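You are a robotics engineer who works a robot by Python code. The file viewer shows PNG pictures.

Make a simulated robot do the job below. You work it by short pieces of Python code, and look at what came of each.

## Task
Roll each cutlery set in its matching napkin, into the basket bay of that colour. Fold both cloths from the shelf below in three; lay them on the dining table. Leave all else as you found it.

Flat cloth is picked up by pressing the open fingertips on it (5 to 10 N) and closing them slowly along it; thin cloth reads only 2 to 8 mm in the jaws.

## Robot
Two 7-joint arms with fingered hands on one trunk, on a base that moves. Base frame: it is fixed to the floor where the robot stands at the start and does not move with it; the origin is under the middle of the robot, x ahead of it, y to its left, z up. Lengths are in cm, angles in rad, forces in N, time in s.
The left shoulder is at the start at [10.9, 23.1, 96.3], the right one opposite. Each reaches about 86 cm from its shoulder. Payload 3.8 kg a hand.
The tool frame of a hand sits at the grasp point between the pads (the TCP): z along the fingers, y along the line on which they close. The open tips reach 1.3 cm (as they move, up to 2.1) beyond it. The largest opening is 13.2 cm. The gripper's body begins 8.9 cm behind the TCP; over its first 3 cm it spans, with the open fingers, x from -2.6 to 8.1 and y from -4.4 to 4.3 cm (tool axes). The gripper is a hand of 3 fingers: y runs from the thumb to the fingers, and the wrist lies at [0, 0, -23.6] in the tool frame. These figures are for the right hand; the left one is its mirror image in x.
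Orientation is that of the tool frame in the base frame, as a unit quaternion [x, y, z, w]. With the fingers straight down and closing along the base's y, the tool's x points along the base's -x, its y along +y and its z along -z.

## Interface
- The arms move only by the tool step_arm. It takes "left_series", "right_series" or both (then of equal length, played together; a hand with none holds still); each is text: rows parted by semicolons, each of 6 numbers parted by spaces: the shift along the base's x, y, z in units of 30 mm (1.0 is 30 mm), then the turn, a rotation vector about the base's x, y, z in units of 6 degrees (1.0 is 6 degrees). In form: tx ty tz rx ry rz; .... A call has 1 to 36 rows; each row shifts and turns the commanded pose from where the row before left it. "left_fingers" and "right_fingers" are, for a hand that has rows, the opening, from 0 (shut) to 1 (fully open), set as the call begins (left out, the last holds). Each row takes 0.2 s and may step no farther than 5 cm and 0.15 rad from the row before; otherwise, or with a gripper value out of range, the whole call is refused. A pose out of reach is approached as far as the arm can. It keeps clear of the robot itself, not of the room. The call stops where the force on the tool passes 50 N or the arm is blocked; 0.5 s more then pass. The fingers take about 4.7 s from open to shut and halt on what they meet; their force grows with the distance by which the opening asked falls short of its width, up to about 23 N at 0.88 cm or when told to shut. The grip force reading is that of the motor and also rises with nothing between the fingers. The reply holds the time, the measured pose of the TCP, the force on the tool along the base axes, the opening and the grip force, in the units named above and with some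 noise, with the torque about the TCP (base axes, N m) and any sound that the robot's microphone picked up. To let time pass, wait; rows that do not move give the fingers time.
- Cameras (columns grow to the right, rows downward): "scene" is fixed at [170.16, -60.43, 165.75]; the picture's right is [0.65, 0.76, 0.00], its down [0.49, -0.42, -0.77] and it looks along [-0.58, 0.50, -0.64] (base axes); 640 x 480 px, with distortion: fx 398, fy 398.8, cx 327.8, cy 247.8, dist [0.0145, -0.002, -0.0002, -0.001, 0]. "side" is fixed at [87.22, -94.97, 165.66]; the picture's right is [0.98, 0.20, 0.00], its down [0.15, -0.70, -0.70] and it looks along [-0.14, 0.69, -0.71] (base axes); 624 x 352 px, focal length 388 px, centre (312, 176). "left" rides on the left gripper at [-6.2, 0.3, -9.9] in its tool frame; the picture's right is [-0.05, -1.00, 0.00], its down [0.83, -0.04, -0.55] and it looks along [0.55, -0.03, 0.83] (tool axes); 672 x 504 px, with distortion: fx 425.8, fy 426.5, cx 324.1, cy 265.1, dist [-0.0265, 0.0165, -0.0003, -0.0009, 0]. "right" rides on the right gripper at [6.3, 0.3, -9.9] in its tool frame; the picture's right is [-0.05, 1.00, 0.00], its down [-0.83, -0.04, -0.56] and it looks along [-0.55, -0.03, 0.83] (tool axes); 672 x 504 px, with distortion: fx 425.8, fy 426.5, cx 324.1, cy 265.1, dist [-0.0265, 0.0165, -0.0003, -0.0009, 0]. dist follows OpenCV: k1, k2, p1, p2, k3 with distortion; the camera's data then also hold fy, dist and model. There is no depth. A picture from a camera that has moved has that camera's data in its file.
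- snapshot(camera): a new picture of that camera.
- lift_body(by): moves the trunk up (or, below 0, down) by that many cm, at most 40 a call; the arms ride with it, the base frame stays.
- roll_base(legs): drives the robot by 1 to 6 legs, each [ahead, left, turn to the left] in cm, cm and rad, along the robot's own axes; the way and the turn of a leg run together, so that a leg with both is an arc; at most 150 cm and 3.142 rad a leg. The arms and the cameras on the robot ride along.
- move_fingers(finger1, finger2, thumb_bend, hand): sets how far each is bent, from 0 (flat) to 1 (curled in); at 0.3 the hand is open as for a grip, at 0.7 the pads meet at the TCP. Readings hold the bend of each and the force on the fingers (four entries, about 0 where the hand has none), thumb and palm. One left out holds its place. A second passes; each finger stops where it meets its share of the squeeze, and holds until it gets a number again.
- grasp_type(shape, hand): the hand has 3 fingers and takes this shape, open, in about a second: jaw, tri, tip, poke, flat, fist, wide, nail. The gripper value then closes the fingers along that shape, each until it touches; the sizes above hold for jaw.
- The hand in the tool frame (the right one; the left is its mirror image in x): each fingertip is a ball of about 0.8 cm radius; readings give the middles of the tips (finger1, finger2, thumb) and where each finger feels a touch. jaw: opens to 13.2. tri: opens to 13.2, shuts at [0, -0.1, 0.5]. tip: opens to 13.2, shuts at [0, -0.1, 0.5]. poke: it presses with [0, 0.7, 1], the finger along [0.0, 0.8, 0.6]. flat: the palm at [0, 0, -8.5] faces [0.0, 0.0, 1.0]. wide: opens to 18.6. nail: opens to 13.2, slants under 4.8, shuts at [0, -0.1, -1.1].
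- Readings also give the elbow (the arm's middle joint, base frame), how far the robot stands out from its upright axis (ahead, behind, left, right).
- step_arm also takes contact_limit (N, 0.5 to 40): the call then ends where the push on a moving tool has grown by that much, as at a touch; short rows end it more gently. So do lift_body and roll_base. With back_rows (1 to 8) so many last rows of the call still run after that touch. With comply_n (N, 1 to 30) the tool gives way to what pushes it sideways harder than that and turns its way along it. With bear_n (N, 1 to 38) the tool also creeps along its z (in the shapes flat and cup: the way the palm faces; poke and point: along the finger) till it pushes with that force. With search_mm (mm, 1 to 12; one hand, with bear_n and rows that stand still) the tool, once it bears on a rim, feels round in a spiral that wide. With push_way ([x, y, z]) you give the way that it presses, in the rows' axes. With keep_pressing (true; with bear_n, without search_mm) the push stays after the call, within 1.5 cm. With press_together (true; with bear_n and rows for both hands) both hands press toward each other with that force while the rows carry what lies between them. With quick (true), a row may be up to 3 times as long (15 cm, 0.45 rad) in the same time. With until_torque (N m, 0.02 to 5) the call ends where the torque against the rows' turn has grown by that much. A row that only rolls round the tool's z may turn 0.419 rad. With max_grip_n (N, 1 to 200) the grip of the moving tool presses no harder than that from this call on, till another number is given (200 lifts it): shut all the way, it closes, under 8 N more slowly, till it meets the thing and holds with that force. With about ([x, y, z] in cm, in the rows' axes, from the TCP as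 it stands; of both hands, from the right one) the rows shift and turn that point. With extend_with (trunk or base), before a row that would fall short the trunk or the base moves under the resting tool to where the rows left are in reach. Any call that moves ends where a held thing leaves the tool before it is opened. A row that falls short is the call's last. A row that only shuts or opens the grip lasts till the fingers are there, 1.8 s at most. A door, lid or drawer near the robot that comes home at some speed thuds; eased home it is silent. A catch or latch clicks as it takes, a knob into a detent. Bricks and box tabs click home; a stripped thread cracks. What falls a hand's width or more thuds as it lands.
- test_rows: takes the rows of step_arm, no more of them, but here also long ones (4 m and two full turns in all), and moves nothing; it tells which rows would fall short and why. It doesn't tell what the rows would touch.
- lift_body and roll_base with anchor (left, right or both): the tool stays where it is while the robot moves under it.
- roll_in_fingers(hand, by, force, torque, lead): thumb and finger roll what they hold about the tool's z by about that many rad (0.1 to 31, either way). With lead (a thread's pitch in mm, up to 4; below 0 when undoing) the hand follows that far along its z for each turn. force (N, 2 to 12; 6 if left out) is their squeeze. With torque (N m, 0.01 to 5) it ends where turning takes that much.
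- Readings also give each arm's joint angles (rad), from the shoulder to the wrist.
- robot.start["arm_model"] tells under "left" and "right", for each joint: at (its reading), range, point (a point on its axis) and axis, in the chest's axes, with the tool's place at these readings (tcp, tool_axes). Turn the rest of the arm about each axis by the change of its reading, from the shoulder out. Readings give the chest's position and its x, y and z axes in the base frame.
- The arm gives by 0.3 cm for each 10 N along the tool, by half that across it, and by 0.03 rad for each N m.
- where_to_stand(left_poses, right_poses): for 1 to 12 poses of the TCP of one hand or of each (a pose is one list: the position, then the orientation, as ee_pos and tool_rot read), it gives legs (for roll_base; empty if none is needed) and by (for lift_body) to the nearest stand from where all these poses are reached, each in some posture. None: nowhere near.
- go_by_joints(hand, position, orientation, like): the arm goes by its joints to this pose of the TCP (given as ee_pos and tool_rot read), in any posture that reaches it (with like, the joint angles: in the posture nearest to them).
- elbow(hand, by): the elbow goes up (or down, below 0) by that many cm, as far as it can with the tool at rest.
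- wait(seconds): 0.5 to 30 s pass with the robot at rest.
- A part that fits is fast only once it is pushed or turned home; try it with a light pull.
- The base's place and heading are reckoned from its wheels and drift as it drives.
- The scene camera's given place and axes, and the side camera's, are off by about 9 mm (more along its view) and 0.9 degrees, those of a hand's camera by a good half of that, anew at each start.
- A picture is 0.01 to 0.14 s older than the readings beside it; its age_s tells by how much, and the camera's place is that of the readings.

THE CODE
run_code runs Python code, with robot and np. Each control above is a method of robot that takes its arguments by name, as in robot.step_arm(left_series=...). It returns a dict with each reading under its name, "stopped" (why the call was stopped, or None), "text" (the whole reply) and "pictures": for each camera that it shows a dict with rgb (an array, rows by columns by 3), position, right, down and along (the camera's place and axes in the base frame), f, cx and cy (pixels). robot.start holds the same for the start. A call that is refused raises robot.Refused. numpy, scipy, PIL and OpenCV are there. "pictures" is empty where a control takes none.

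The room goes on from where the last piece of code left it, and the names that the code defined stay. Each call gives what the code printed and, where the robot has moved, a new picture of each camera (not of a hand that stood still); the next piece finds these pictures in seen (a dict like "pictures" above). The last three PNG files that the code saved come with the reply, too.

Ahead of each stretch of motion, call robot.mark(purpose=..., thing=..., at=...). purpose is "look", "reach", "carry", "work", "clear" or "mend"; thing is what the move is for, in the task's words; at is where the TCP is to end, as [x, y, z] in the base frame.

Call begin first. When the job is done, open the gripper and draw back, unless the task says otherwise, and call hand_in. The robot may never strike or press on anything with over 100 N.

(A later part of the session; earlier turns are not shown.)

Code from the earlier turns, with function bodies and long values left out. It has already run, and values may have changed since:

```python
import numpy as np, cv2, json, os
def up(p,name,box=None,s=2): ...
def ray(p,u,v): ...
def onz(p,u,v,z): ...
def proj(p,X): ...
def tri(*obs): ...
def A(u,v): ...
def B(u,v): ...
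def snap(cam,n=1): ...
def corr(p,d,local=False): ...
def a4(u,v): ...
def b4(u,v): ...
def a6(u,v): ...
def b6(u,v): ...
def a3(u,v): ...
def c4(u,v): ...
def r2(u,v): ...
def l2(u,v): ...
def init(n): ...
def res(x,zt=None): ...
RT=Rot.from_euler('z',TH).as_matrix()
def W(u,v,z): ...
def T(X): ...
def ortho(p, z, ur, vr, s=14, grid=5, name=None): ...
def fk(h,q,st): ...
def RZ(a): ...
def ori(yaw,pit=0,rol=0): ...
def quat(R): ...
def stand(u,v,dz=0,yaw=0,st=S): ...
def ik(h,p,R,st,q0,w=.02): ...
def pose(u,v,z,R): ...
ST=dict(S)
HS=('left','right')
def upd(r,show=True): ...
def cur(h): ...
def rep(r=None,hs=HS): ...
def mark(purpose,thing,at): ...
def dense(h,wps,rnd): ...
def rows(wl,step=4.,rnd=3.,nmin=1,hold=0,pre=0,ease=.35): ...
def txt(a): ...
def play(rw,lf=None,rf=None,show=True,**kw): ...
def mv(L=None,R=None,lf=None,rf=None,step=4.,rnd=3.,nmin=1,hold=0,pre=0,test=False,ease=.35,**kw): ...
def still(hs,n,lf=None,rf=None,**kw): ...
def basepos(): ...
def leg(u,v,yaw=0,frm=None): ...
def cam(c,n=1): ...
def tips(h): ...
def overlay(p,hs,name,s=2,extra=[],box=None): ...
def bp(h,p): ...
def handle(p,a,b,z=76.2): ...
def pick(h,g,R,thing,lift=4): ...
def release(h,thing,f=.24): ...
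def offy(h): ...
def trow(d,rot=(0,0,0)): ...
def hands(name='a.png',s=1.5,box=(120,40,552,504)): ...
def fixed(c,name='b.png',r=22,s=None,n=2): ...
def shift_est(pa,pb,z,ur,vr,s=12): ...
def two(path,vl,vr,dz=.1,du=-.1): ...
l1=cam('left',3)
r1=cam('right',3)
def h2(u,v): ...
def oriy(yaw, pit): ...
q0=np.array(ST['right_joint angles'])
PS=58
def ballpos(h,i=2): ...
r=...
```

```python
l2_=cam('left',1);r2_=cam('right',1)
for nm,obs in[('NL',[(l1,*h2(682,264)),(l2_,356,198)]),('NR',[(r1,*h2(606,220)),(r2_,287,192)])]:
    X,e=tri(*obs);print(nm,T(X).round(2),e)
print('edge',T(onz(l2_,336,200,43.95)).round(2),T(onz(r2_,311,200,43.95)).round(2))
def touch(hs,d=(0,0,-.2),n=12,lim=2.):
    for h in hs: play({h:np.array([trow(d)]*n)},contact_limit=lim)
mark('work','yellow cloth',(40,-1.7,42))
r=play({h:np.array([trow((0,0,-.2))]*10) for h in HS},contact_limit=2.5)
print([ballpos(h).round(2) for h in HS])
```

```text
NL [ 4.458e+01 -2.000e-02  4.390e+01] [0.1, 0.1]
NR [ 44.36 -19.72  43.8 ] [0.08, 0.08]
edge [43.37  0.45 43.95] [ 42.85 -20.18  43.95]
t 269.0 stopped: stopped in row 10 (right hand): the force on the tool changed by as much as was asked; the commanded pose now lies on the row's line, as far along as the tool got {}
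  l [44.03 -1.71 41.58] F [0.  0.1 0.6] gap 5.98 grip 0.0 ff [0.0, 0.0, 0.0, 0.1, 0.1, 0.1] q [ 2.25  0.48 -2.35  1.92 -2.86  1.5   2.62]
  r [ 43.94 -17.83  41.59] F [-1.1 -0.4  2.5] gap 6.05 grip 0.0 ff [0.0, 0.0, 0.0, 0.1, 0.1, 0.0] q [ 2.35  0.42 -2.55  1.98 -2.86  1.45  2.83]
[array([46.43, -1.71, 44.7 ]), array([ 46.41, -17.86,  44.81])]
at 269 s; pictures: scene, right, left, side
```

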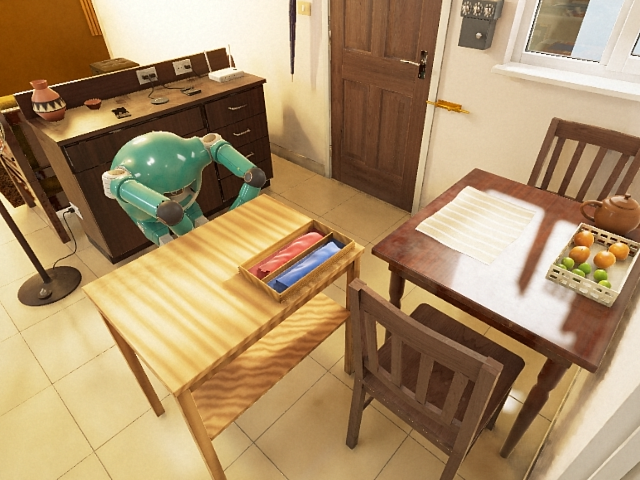

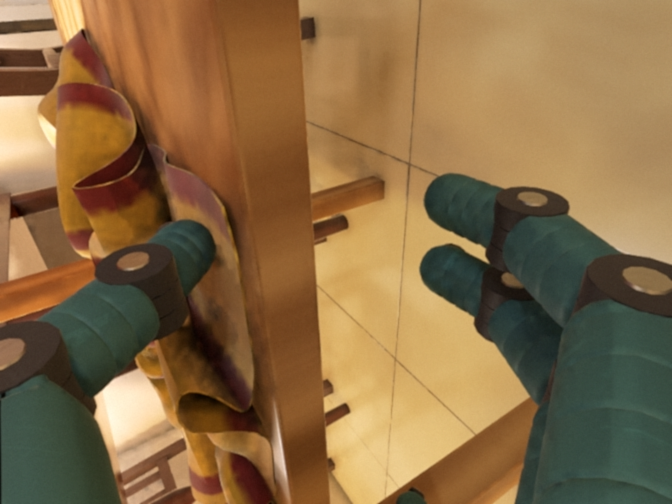

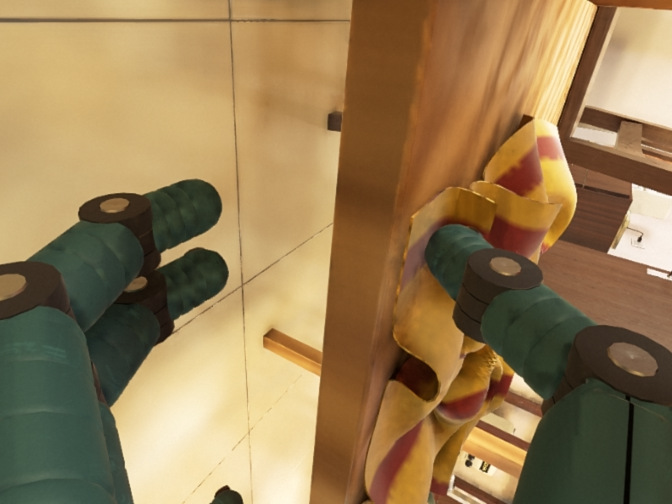

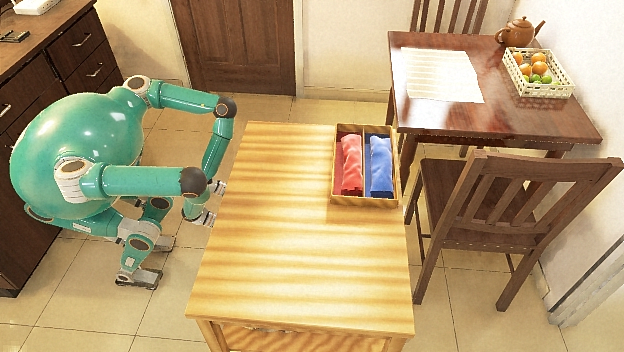

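```python
al=np.array([trow((0,0,-.25))]+[trow((-.55,0,0))]*7);ar=np.array([trow((0,0,-.1))]+[trow((-.58,0,0))]*7)
r=play({'left':al,'right':ar})
print([ballpos(h).round(2) for h in HS])
hands('a.png',box=(100,0,572,504),s=1.4);
```

```text
t 271.2 stopped: None {}
  l [40.14 -1.67 41.29] F [-0.1  0.2 -0.1] gap 5.58 grip 0.0 ff [0.0, 0.0, 0.0, 0.0, 0.1, 0.0] q [ 2.21  0.44 -2.35  2.   -2.86  1.62  2.67]
  r [ 39.87 -17.95  41.41] F [-1.2 -1.   1.2] gap 5.79 grip 0.1 ff [0.0, 0.0, 0.0, 0.1, 0.1, 0.0] q [ 2.31  0.39 -2.55  2.06 -2.87  1.58  2.87]
[array([42.44, -1.61, 44.19]), array([ 42.1 , -17.93,  44.29])]
at 271 s; pictures: scene, right, left, side, a.png
```

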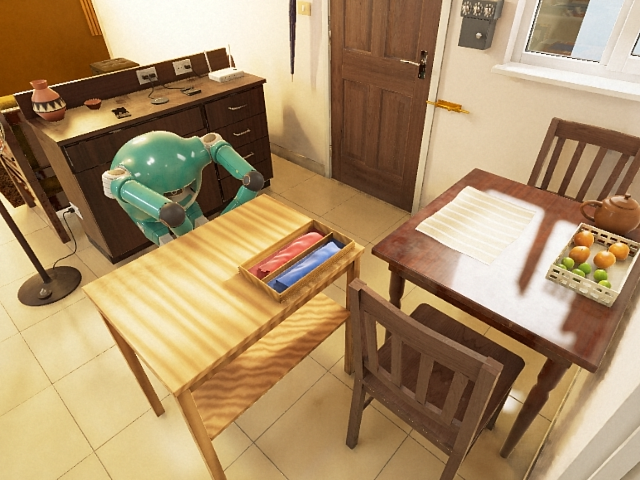

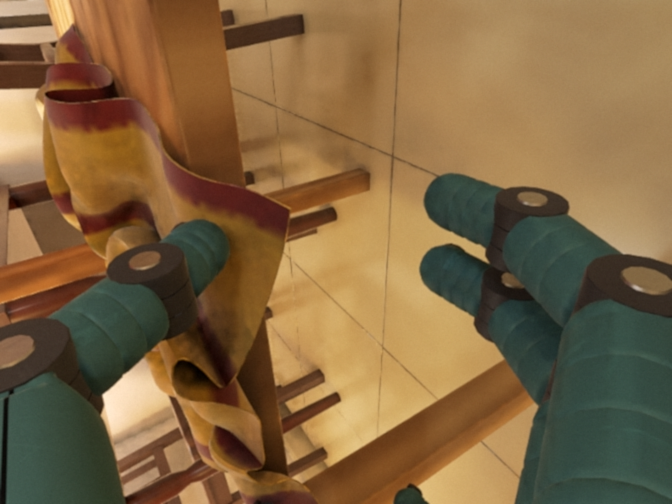

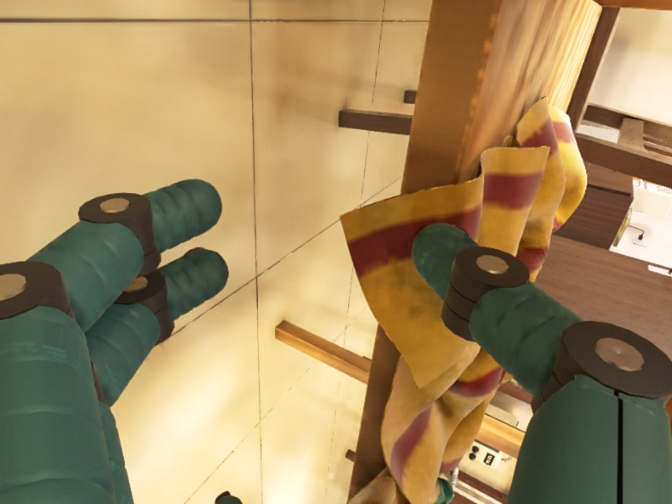

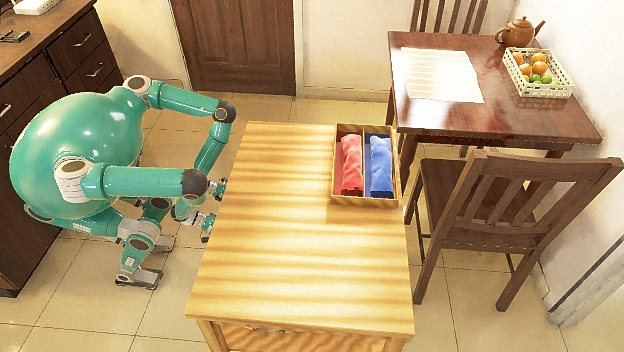

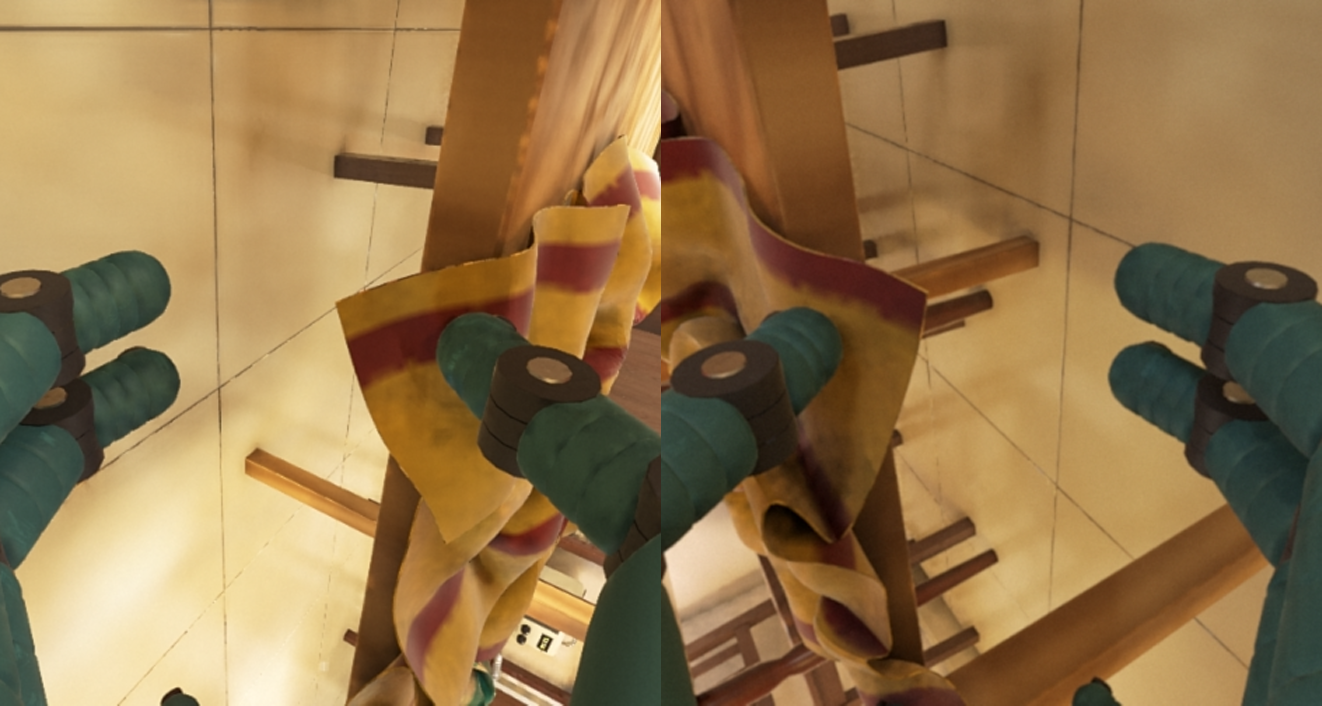

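```python
def onv(p,u_,v_,v):
    o,d=ray(p,u_,v_);o=T(o);d=T(d);return o+d*(v-o[1])/d[1]
def intool(h,X):
    p,R=cur(h);return (R.T@(RT@(np.array(X)-p))).round(2)
l2_=cam('left',1);r2_=cam('right',1)
for h,p,uv,v in[('left',l2_,(340,214),0.0),('right',r2_,(290,208),-19.75)]:
    X=onv(p,*uv,v);print(h,X.round(2),intool(h,X))
```

```text
left [39.77  0.   42.  ] [-1.67 -0.4  -0.69]
right [ 39.5  -19.75  42.37] [ 1.8  -0.62 -0.82]
at 271 s; pictures: none, as the robot has not moved
```

```python
tv=np.array([np.cos(np.radians(PS)),0,np.sin(np.radians(PS))])
a=np.array([trow(tv*.29+(np.array([-.06,0,.3]) if i<2 else 0)) for i in range(11)]+[np.zeros(6)]*2)
mark('reach','yellow cloth',(41.7,-1.7,44.6))
r=play({'left':a,'right':a},lf=0,rf=0)
print([ballpos(h).round(2) for h in HS],[ballpos(h,0).round(2) for h in HS])
hands('a.png',box=(100,0,572,504),s=1.4);
```

```text
t 274.3 stopped: None {}
  l [41.74 -1.63 44.61] F [-0.2  0.1  0.1] gap 0.0 grip 8.9 ff [0.0, 0.0, 0.0, 0.0, 0.0, 0.1] q [ 2.3   0.5  -2.33  2.06 -2.82  1.59  2.64]
  r [ 41.38 -17.97  44.78] F [-1.  -0.8  1.1] gap 0.0 grip 23.4 ff [0.1, 0.1, 0.0, 0.0, 0.0, 0.0] q [ 2.4   0.46 -2.52  2.13 -2.85  1.54  2.82]
[array([42.38, -1.61, 44.68]), array([ 41.72, -17.96,  44.69])] [array([42.04, -0.38, 43.84]), array([ 41.64, -19.15,  44.31])]
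at 275 s; pictures: scene, right, left, side, a.png
```

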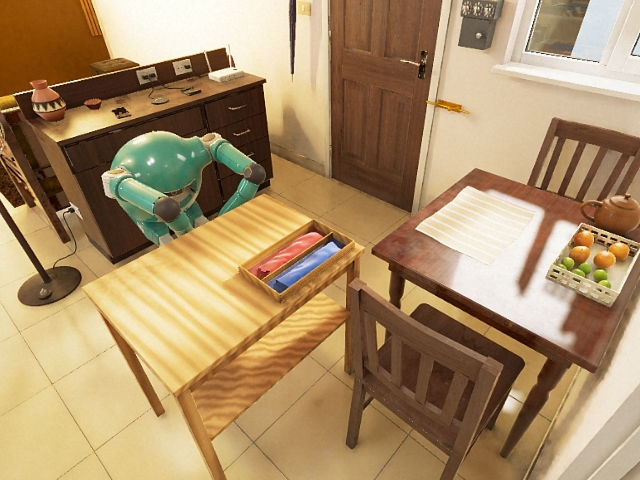

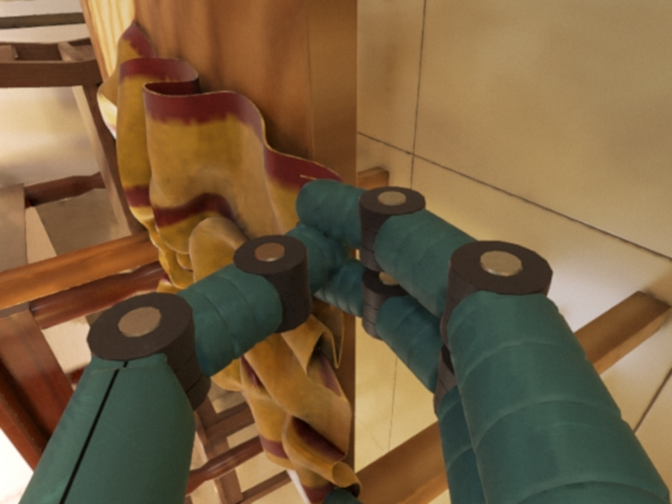

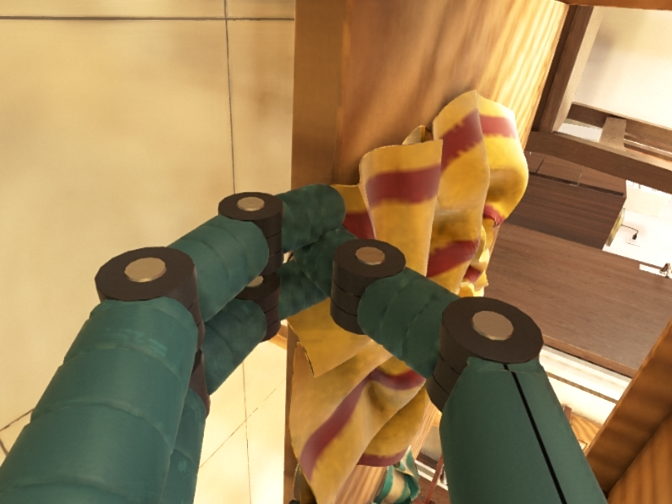

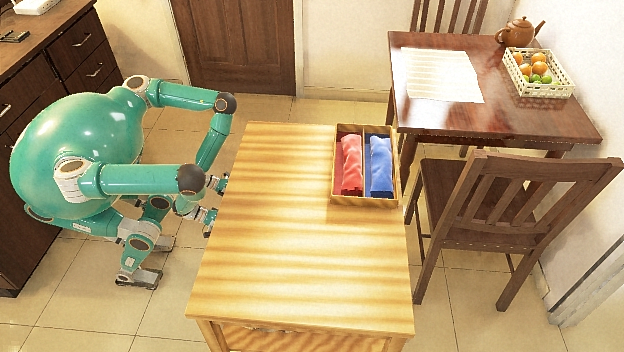

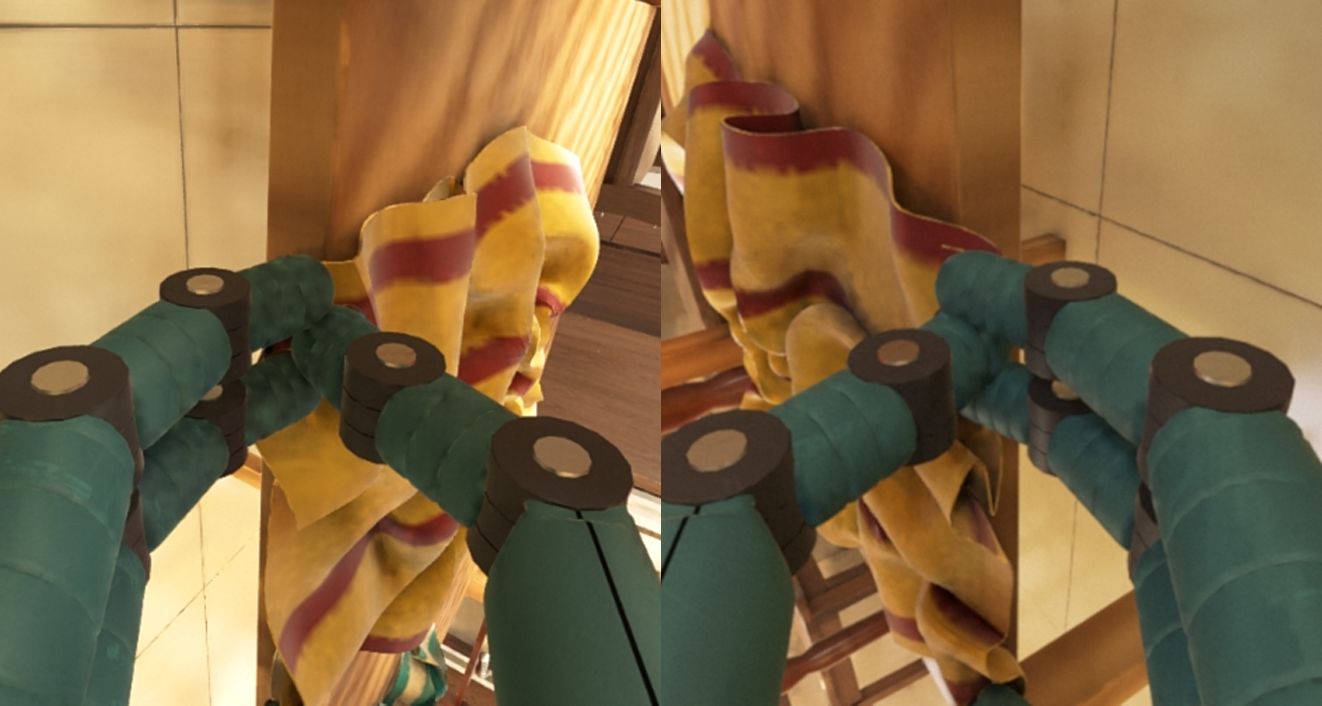

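```python
pl,_=cur('left');pr,_=cur('right')
r=mv(L=[pl+[-1.2,0,1.2]],R=[pr+[-1.2,0,1.2]],step=.7,hold=1)
hands('a.png',box=(100,0,572,504),s=1.4);
```

```text
t 278.4 stopped: None {}
  l [40.51 -1.67 45.85] F [ 0.   0.4 -0.1] gap 0.0 grip 2.5 ff [0.0, 0.0, 0.1, 0.0, 0.0, 0.0] q [ 2.32  0.5  -2.31  2.12 -2.81  1.63  2.64]
  r [ 40.24 -18.01  45.95] F [-1.2 -0.5  1. ] gap 0.0 grip 3.3 ff [0.0, 0.0, 0.0, 0.0, 0.1, 0.0] q [ 2.4   0.48 -2.49  2.18 -2.85  1.59  2.8 ]
at 279 s; pictures: scene, right, left, side, a.png
```

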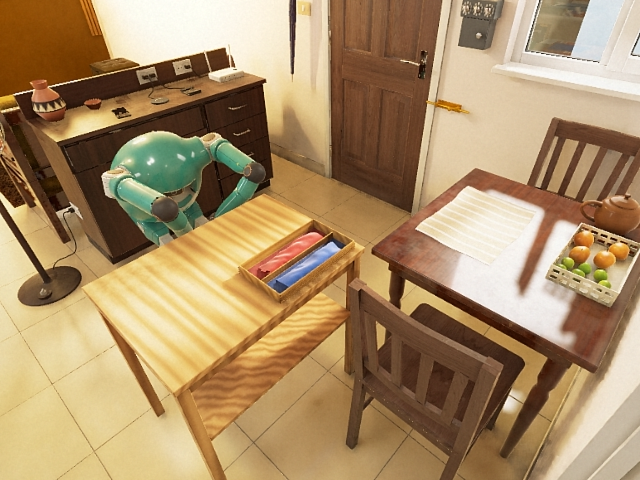

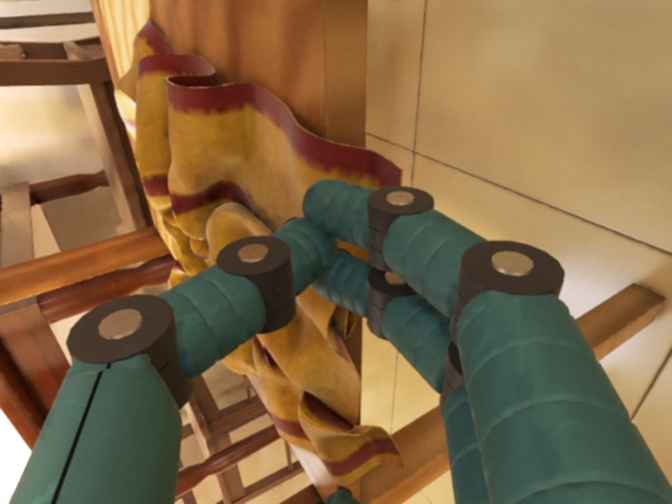

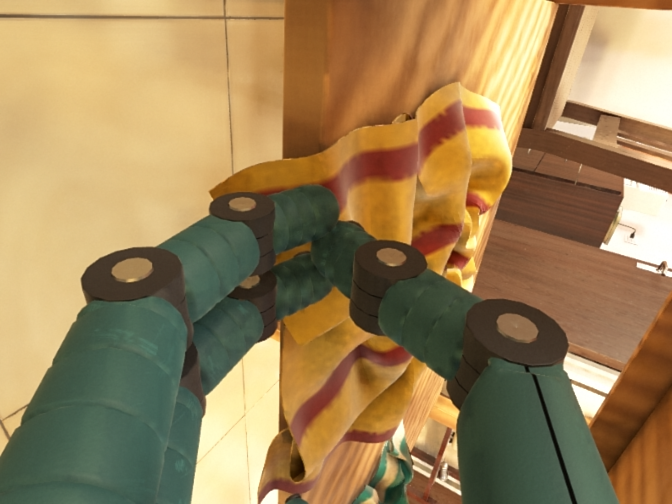

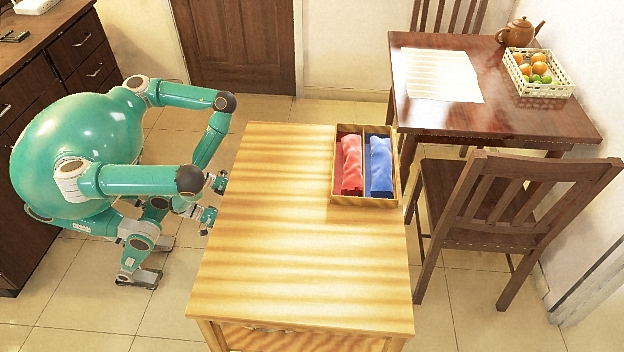

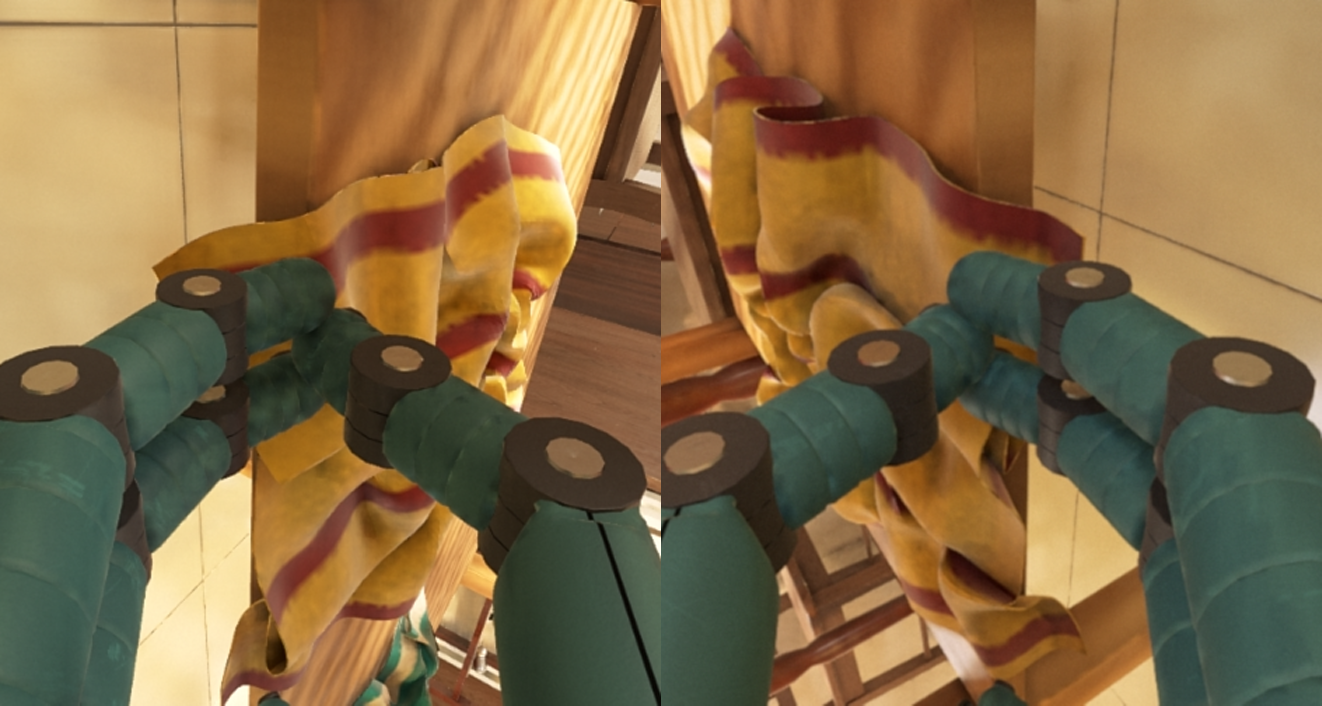

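```python
l2_=cam('left',3);r2_=cam('right',3)
for nm,a,b in[('NL',(209,193),(402,467))]:
    X,e=tri((l2_,*a),(r2_,*b));print(nm,T(X).round(2),e)
print('NR',onv(r2_,401,165,-19.8).round(2),onv(r2_,401,165,-19.3).round(2))
print('left edge',[onv(l2_,*uv,0).round(1).tolist() for uv in[(209,193),(235,172),(283,159),(325,150),(352,130)]])
print('right edge',[onv(r2_,*uv,-19.7).round(1).tolist() for uv in[(401,165),(366,150),(326,140),(300,125),(262,88)]])
up(l2_,'a.png',(180,80,520,504),3);up(r2_,'b.png',(130,60,470,504),3)
```

```text
NL [41.4  -1.47 40.8 ] [0.0, 0.0]
NR [ 40.51 -19.8   42.99] [ 41.53 -19.3   42.09]
left edge [[39.1, 0.0, 43.2], [40.6, 0.0, 42.8], [42.4, 0.0, 43.2], [44.0, 0.0, 43.7], [46.8, 0.0, 43.3]]
right edge [[40.7, -19.7, 42.8], [42.4, -19.7, 42.8], [44.2, -19.7, 43.3], [46.4, -19.7, 43.0], [54.3, -19.7, 41.1]]
at 282 s; pictures: a.png, b.png
```

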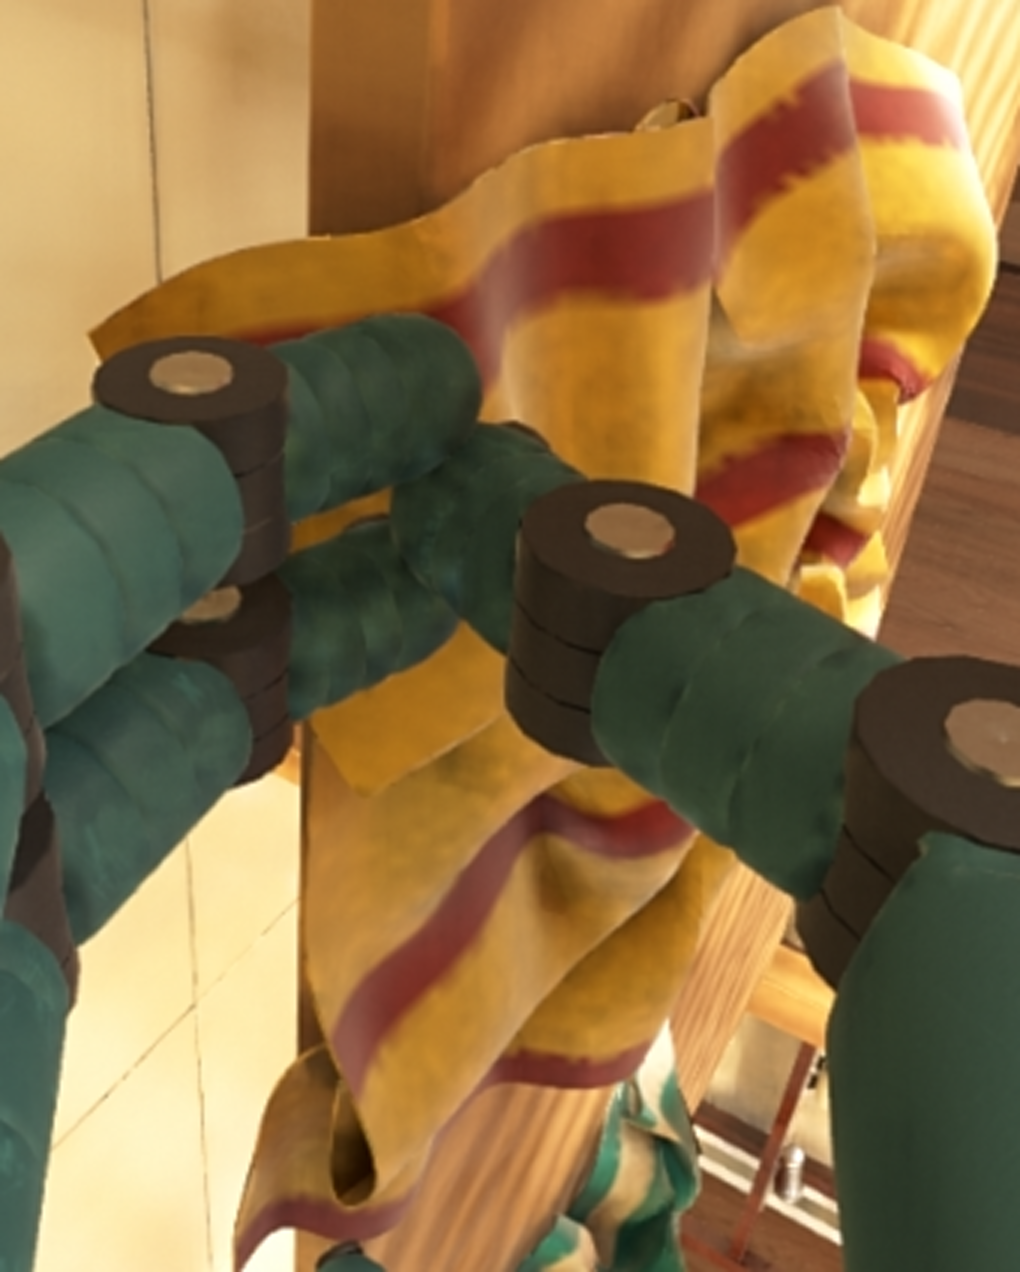

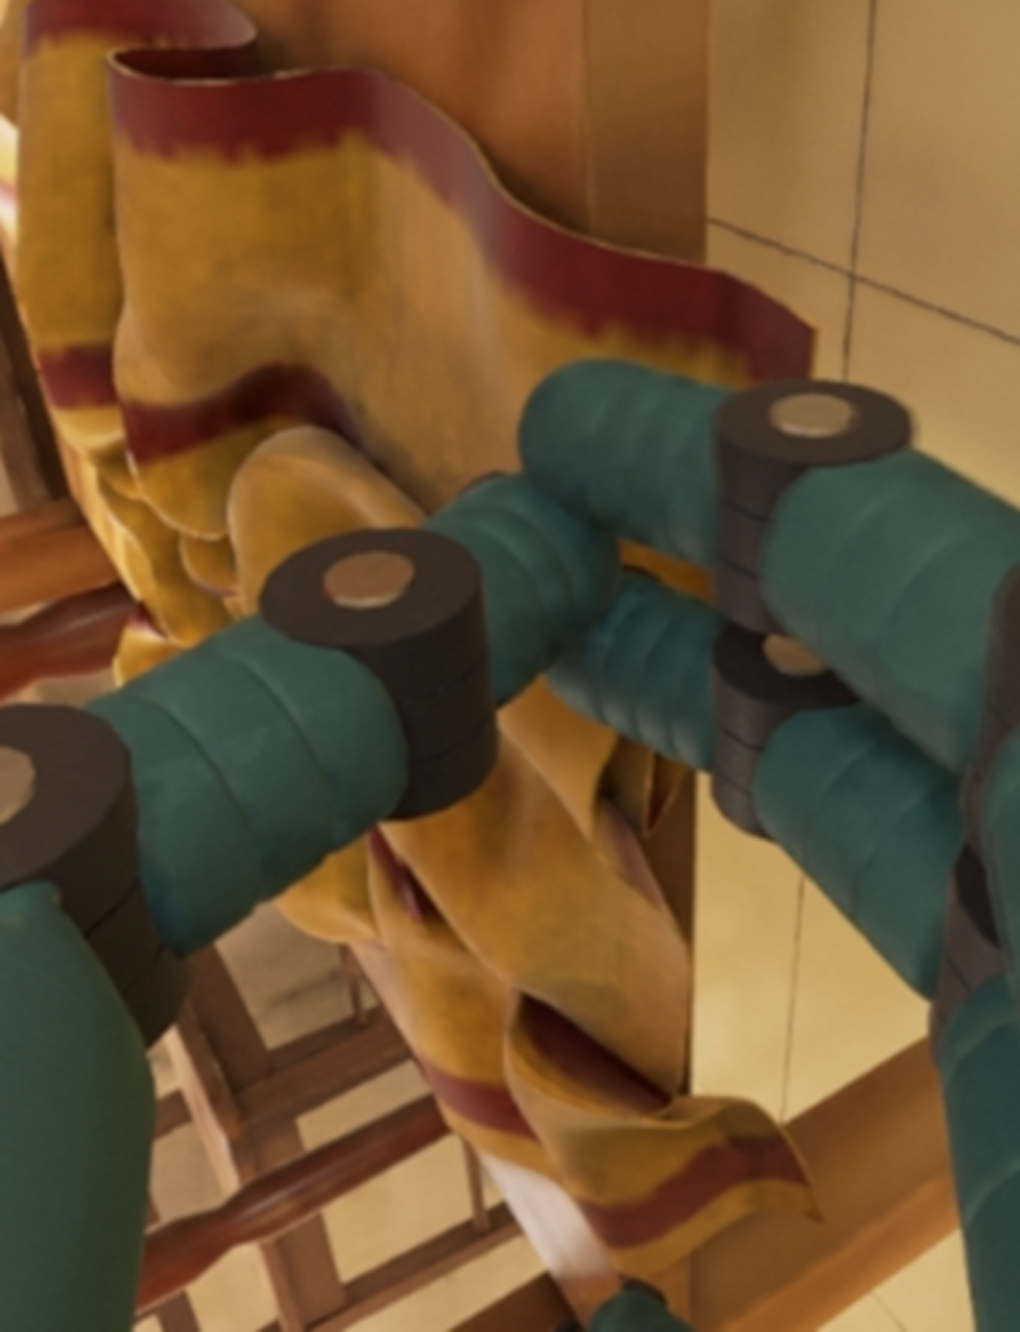

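```python
mark('mend','yellow cloth',(42.8,-2.8,40.4))
for h in HS: upd(robot.move_fingers(finger1=.7,finger2=.7,thumb_bend=.2,hand=h),False);print(ST[h+'_fingertips'])
r=mv(L=[(39,-2.4,44.5),(38.8,-2.8,40.3),(42.8,-2.8,40.3)],R=[(39,-17.7,44.6),(38.8,-17.6,40.8),(42.6,-17.6,40.8)],step=2,rnd=1.5)
print([ballpos(h).round(2) for h in HS],[ballpos(h,0).round(2) for h in HS])
hands('a.png',box=(100,0,572,504),s=1.4);
```

```text
[[-1.19, 0.76, 0.46], [1.17, 0.82, 0.5], [-0.06, -6.29, 0.58]]
[[1.21, 0.82, 0.51], [-1.19, 0.87, 0.48], [0.0, -6.25, 0.5]]
t 287.0 stopped: None {}
  l [42.81 -2.78 40.27] F [-0.3  0.2  0. ] gap 8.35 grip 0.0 ff [0.0, 0.0, 0.0, 0.0, 0.1, 0.0] q [ 2.21  0.42 -2.35  1.89 -2.85  1.52  2.64]
  r [ 42.59 -17.54  40.86] F [-1.6 -0.6  1.2] gap 8.24 grip 0.1 ff [0.0, 0.0, 0.1, 0.0, 0.1, 0.0] q [ 2.33  0.39 -2.56  1.98 -2.86  1.48  2.85]
[array([47.37, -2.8 , 48.08]), array([ 46.98, -17.48,  48.51])] [array([42.79, -1.59, 39.38]), array([ 42.59, -18.75,  39.9 ])]
at 287 s; pictures: scene, right, left, side, a.png
```

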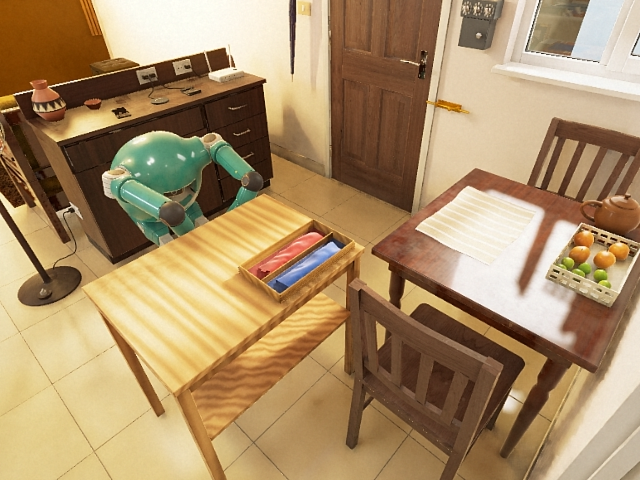

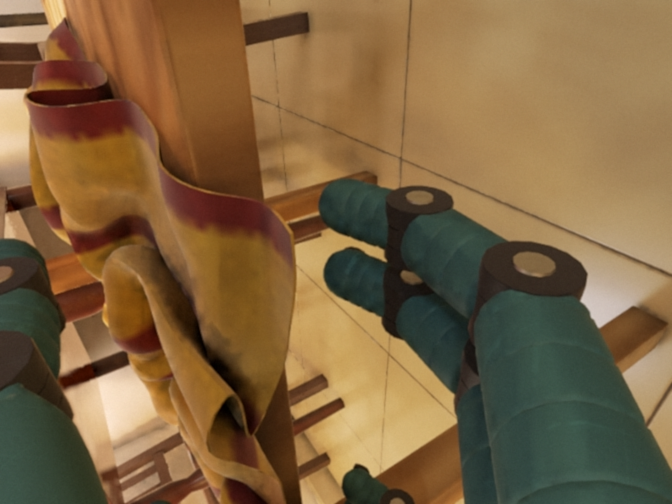

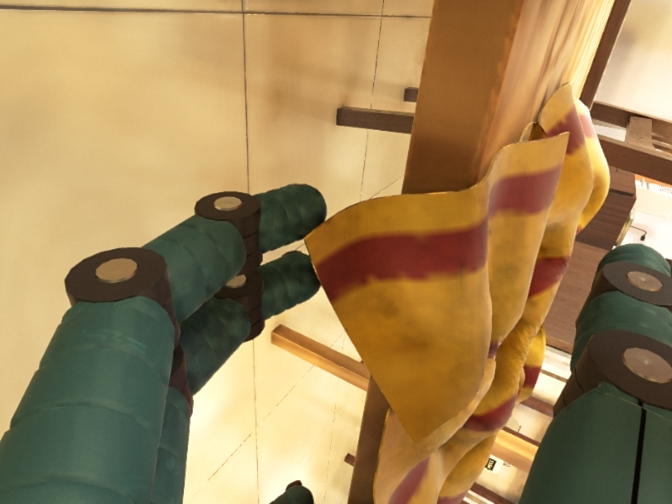

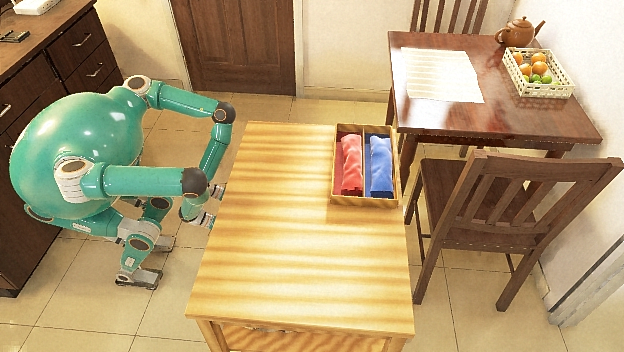

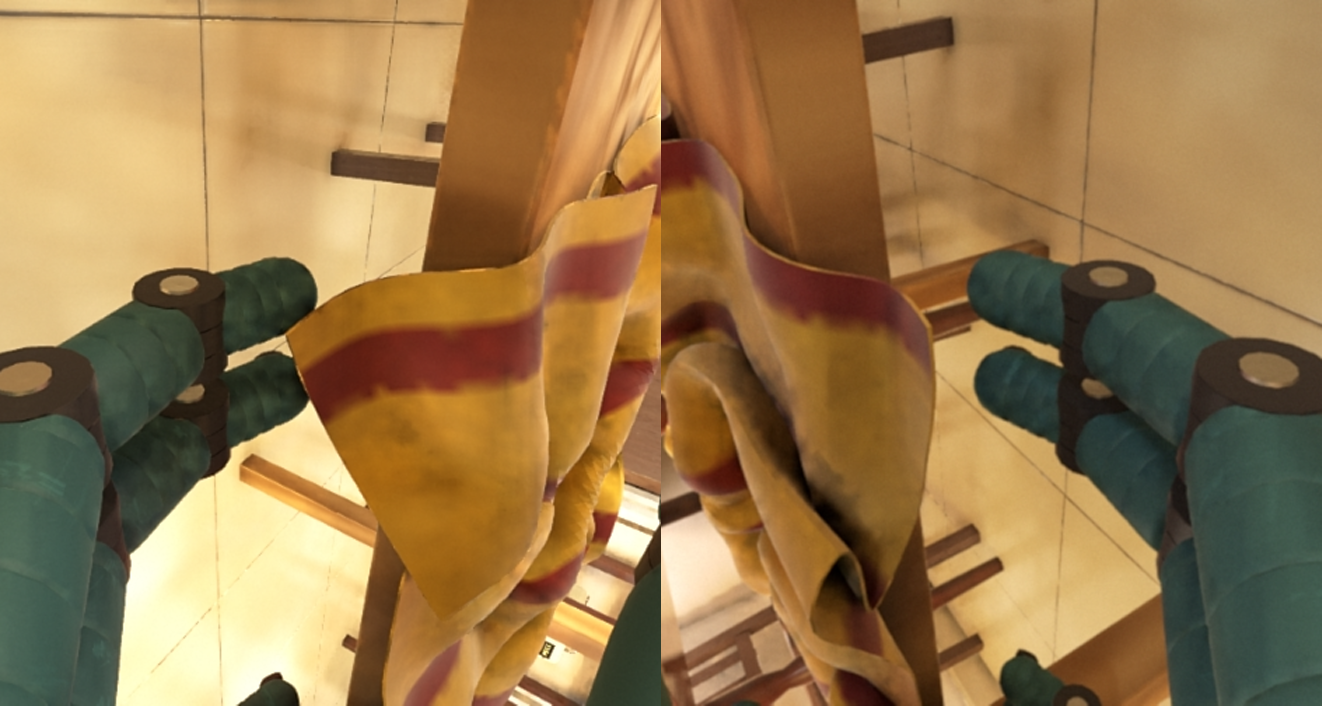

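```python
import inspect, time
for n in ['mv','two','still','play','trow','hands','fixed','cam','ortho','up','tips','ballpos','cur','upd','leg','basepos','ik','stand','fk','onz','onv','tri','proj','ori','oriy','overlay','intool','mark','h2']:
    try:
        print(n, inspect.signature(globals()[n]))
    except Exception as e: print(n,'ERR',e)
print(ST.keys())
print(cur('left')[0],cur('right')[0],basepos())
hands('a.png',1.3)
fixed((43,-10,43),'b.png',40)
```

```text
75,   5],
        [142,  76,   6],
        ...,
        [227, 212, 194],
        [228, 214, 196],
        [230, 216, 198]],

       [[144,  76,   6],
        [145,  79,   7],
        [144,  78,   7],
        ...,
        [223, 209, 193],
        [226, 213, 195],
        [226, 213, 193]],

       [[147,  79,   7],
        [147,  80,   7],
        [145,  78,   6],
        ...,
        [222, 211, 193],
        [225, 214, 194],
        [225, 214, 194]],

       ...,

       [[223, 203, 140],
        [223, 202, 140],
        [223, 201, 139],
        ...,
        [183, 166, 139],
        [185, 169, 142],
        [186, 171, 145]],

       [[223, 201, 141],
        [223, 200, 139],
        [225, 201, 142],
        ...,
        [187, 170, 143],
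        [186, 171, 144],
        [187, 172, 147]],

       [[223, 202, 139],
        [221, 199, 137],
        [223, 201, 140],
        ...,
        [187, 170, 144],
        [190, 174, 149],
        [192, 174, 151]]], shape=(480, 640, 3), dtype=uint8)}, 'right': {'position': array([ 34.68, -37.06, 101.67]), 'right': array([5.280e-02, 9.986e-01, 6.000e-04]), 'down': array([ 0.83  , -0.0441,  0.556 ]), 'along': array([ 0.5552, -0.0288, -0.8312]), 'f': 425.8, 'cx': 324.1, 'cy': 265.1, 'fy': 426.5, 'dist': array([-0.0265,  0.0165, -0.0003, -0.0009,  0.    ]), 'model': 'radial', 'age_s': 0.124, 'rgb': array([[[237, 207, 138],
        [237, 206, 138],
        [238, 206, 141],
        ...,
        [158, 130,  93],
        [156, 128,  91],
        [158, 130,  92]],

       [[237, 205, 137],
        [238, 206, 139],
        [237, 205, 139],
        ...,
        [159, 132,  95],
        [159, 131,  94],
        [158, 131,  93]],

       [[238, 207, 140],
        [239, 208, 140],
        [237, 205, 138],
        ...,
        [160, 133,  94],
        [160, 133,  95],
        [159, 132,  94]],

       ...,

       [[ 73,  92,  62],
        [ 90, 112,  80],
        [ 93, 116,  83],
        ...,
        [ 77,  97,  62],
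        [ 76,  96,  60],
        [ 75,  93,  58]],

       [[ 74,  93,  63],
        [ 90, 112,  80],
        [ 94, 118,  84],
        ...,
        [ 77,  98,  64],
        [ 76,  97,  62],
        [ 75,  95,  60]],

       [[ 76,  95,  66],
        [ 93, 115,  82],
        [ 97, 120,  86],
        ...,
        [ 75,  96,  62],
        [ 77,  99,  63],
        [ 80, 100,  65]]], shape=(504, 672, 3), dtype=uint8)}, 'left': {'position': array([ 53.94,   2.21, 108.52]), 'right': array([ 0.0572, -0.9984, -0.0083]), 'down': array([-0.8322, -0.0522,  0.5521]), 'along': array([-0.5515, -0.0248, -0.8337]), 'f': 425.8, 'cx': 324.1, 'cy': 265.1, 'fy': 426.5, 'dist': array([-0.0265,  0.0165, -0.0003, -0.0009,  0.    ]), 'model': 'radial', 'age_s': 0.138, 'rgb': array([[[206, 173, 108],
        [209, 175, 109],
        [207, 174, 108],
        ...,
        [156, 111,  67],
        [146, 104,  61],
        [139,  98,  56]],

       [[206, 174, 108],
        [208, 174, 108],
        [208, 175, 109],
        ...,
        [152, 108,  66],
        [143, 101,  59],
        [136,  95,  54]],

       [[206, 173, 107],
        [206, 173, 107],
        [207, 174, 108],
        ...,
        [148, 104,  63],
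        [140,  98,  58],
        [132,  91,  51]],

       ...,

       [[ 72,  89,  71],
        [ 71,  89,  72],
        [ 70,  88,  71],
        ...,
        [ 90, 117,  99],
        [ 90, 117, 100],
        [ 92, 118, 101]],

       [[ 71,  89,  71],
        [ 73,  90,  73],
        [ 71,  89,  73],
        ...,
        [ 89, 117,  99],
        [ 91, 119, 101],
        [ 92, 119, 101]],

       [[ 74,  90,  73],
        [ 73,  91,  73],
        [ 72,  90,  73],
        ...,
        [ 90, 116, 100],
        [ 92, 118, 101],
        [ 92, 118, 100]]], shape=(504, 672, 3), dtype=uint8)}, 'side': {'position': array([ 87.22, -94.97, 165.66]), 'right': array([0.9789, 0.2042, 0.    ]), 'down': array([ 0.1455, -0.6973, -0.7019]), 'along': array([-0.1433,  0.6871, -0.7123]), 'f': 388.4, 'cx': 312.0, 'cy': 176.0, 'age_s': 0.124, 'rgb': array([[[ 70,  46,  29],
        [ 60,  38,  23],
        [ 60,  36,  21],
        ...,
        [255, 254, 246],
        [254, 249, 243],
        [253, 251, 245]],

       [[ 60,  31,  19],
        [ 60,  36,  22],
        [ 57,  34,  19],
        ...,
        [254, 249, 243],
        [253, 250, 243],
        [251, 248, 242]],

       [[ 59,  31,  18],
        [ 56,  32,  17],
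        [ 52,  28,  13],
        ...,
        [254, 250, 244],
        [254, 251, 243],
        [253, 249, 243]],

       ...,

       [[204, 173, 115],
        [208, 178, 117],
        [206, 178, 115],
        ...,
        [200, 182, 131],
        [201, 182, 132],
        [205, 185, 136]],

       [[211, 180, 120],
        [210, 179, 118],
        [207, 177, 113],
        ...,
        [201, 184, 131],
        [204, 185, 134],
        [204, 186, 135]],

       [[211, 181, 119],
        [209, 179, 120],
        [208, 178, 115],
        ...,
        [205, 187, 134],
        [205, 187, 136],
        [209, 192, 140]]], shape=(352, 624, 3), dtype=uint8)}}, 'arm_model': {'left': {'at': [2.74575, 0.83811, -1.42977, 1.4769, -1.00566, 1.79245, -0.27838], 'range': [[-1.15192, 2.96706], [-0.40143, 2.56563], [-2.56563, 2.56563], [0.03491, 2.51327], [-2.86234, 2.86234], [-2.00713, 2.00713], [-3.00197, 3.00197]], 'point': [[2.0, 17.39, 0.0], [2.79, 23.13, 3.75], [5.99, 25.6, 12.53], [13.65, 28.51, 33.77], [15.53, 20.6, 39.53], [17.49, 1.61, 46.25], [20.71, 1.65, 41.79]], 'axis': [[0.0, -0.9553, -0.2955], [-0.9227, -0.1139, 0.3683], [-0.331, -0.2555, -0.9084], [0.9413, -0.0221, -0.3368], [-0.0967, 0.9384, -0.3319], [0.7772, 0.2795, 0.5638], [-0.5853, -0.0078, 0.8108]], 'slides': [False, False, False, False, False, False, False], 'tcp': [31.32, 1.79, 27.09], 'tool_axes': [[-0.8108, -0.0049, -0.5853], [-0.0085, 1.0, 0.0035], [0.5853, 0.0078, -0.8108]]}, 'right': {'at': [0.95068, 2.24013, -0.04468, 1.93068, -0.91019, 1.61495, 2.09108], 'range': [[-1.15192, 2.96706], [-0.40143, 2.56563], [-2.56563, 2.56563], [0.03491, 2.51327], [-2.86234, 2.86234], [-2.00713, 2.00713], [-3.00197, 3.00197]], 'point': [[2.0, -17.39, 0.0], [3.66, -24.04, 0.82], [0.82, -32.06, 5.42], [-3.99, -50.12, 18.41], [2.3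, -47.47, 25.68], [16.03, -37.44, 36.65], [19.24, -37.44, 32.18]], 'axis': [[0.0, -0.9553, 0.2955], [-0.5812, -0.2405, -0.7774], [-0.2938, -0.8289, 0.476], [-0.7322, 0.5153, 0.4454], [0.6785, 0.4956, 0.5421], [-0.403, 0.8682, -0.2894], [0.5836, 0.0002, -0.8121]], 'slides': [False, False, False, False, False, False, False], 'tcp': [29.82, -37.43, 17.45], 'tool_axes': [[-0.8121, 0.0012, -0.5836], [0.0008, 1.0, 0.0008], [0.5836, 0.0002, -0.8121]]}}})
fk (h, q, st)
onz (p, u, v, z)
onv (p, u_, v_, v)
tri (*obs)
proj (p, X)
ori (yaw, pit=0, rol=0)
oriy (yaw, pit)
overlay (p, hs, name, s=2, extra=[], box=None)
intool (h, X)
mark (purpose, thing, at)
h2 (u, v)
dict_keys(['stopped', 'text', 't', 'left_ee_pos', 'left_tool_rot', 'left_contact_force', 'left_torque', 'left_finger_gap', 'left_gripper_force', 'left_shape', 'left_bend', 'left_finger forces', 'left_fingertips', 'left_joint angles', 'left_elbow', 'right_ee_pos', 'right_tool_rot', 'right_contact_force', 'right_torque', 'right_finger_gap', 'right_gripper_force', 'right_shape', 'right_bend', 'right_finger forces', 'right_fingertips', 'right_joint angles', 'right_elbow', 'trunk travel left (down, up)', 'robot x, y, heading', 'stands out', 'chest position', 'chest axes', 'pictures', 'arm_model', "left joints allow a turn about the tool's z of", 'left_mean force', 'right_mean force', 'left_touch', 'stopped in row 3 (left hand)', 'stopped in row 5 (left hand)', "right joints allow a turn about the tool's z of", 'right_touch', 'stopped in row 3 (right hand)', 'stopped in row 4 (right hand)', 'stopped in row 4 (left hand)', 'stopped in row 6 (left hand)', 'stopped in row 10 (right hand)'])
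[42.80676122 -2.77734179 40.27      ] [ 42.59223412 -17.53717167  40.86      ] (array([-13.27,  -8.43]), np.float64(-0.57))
at 287 s; pictures: a.png, b.png
```

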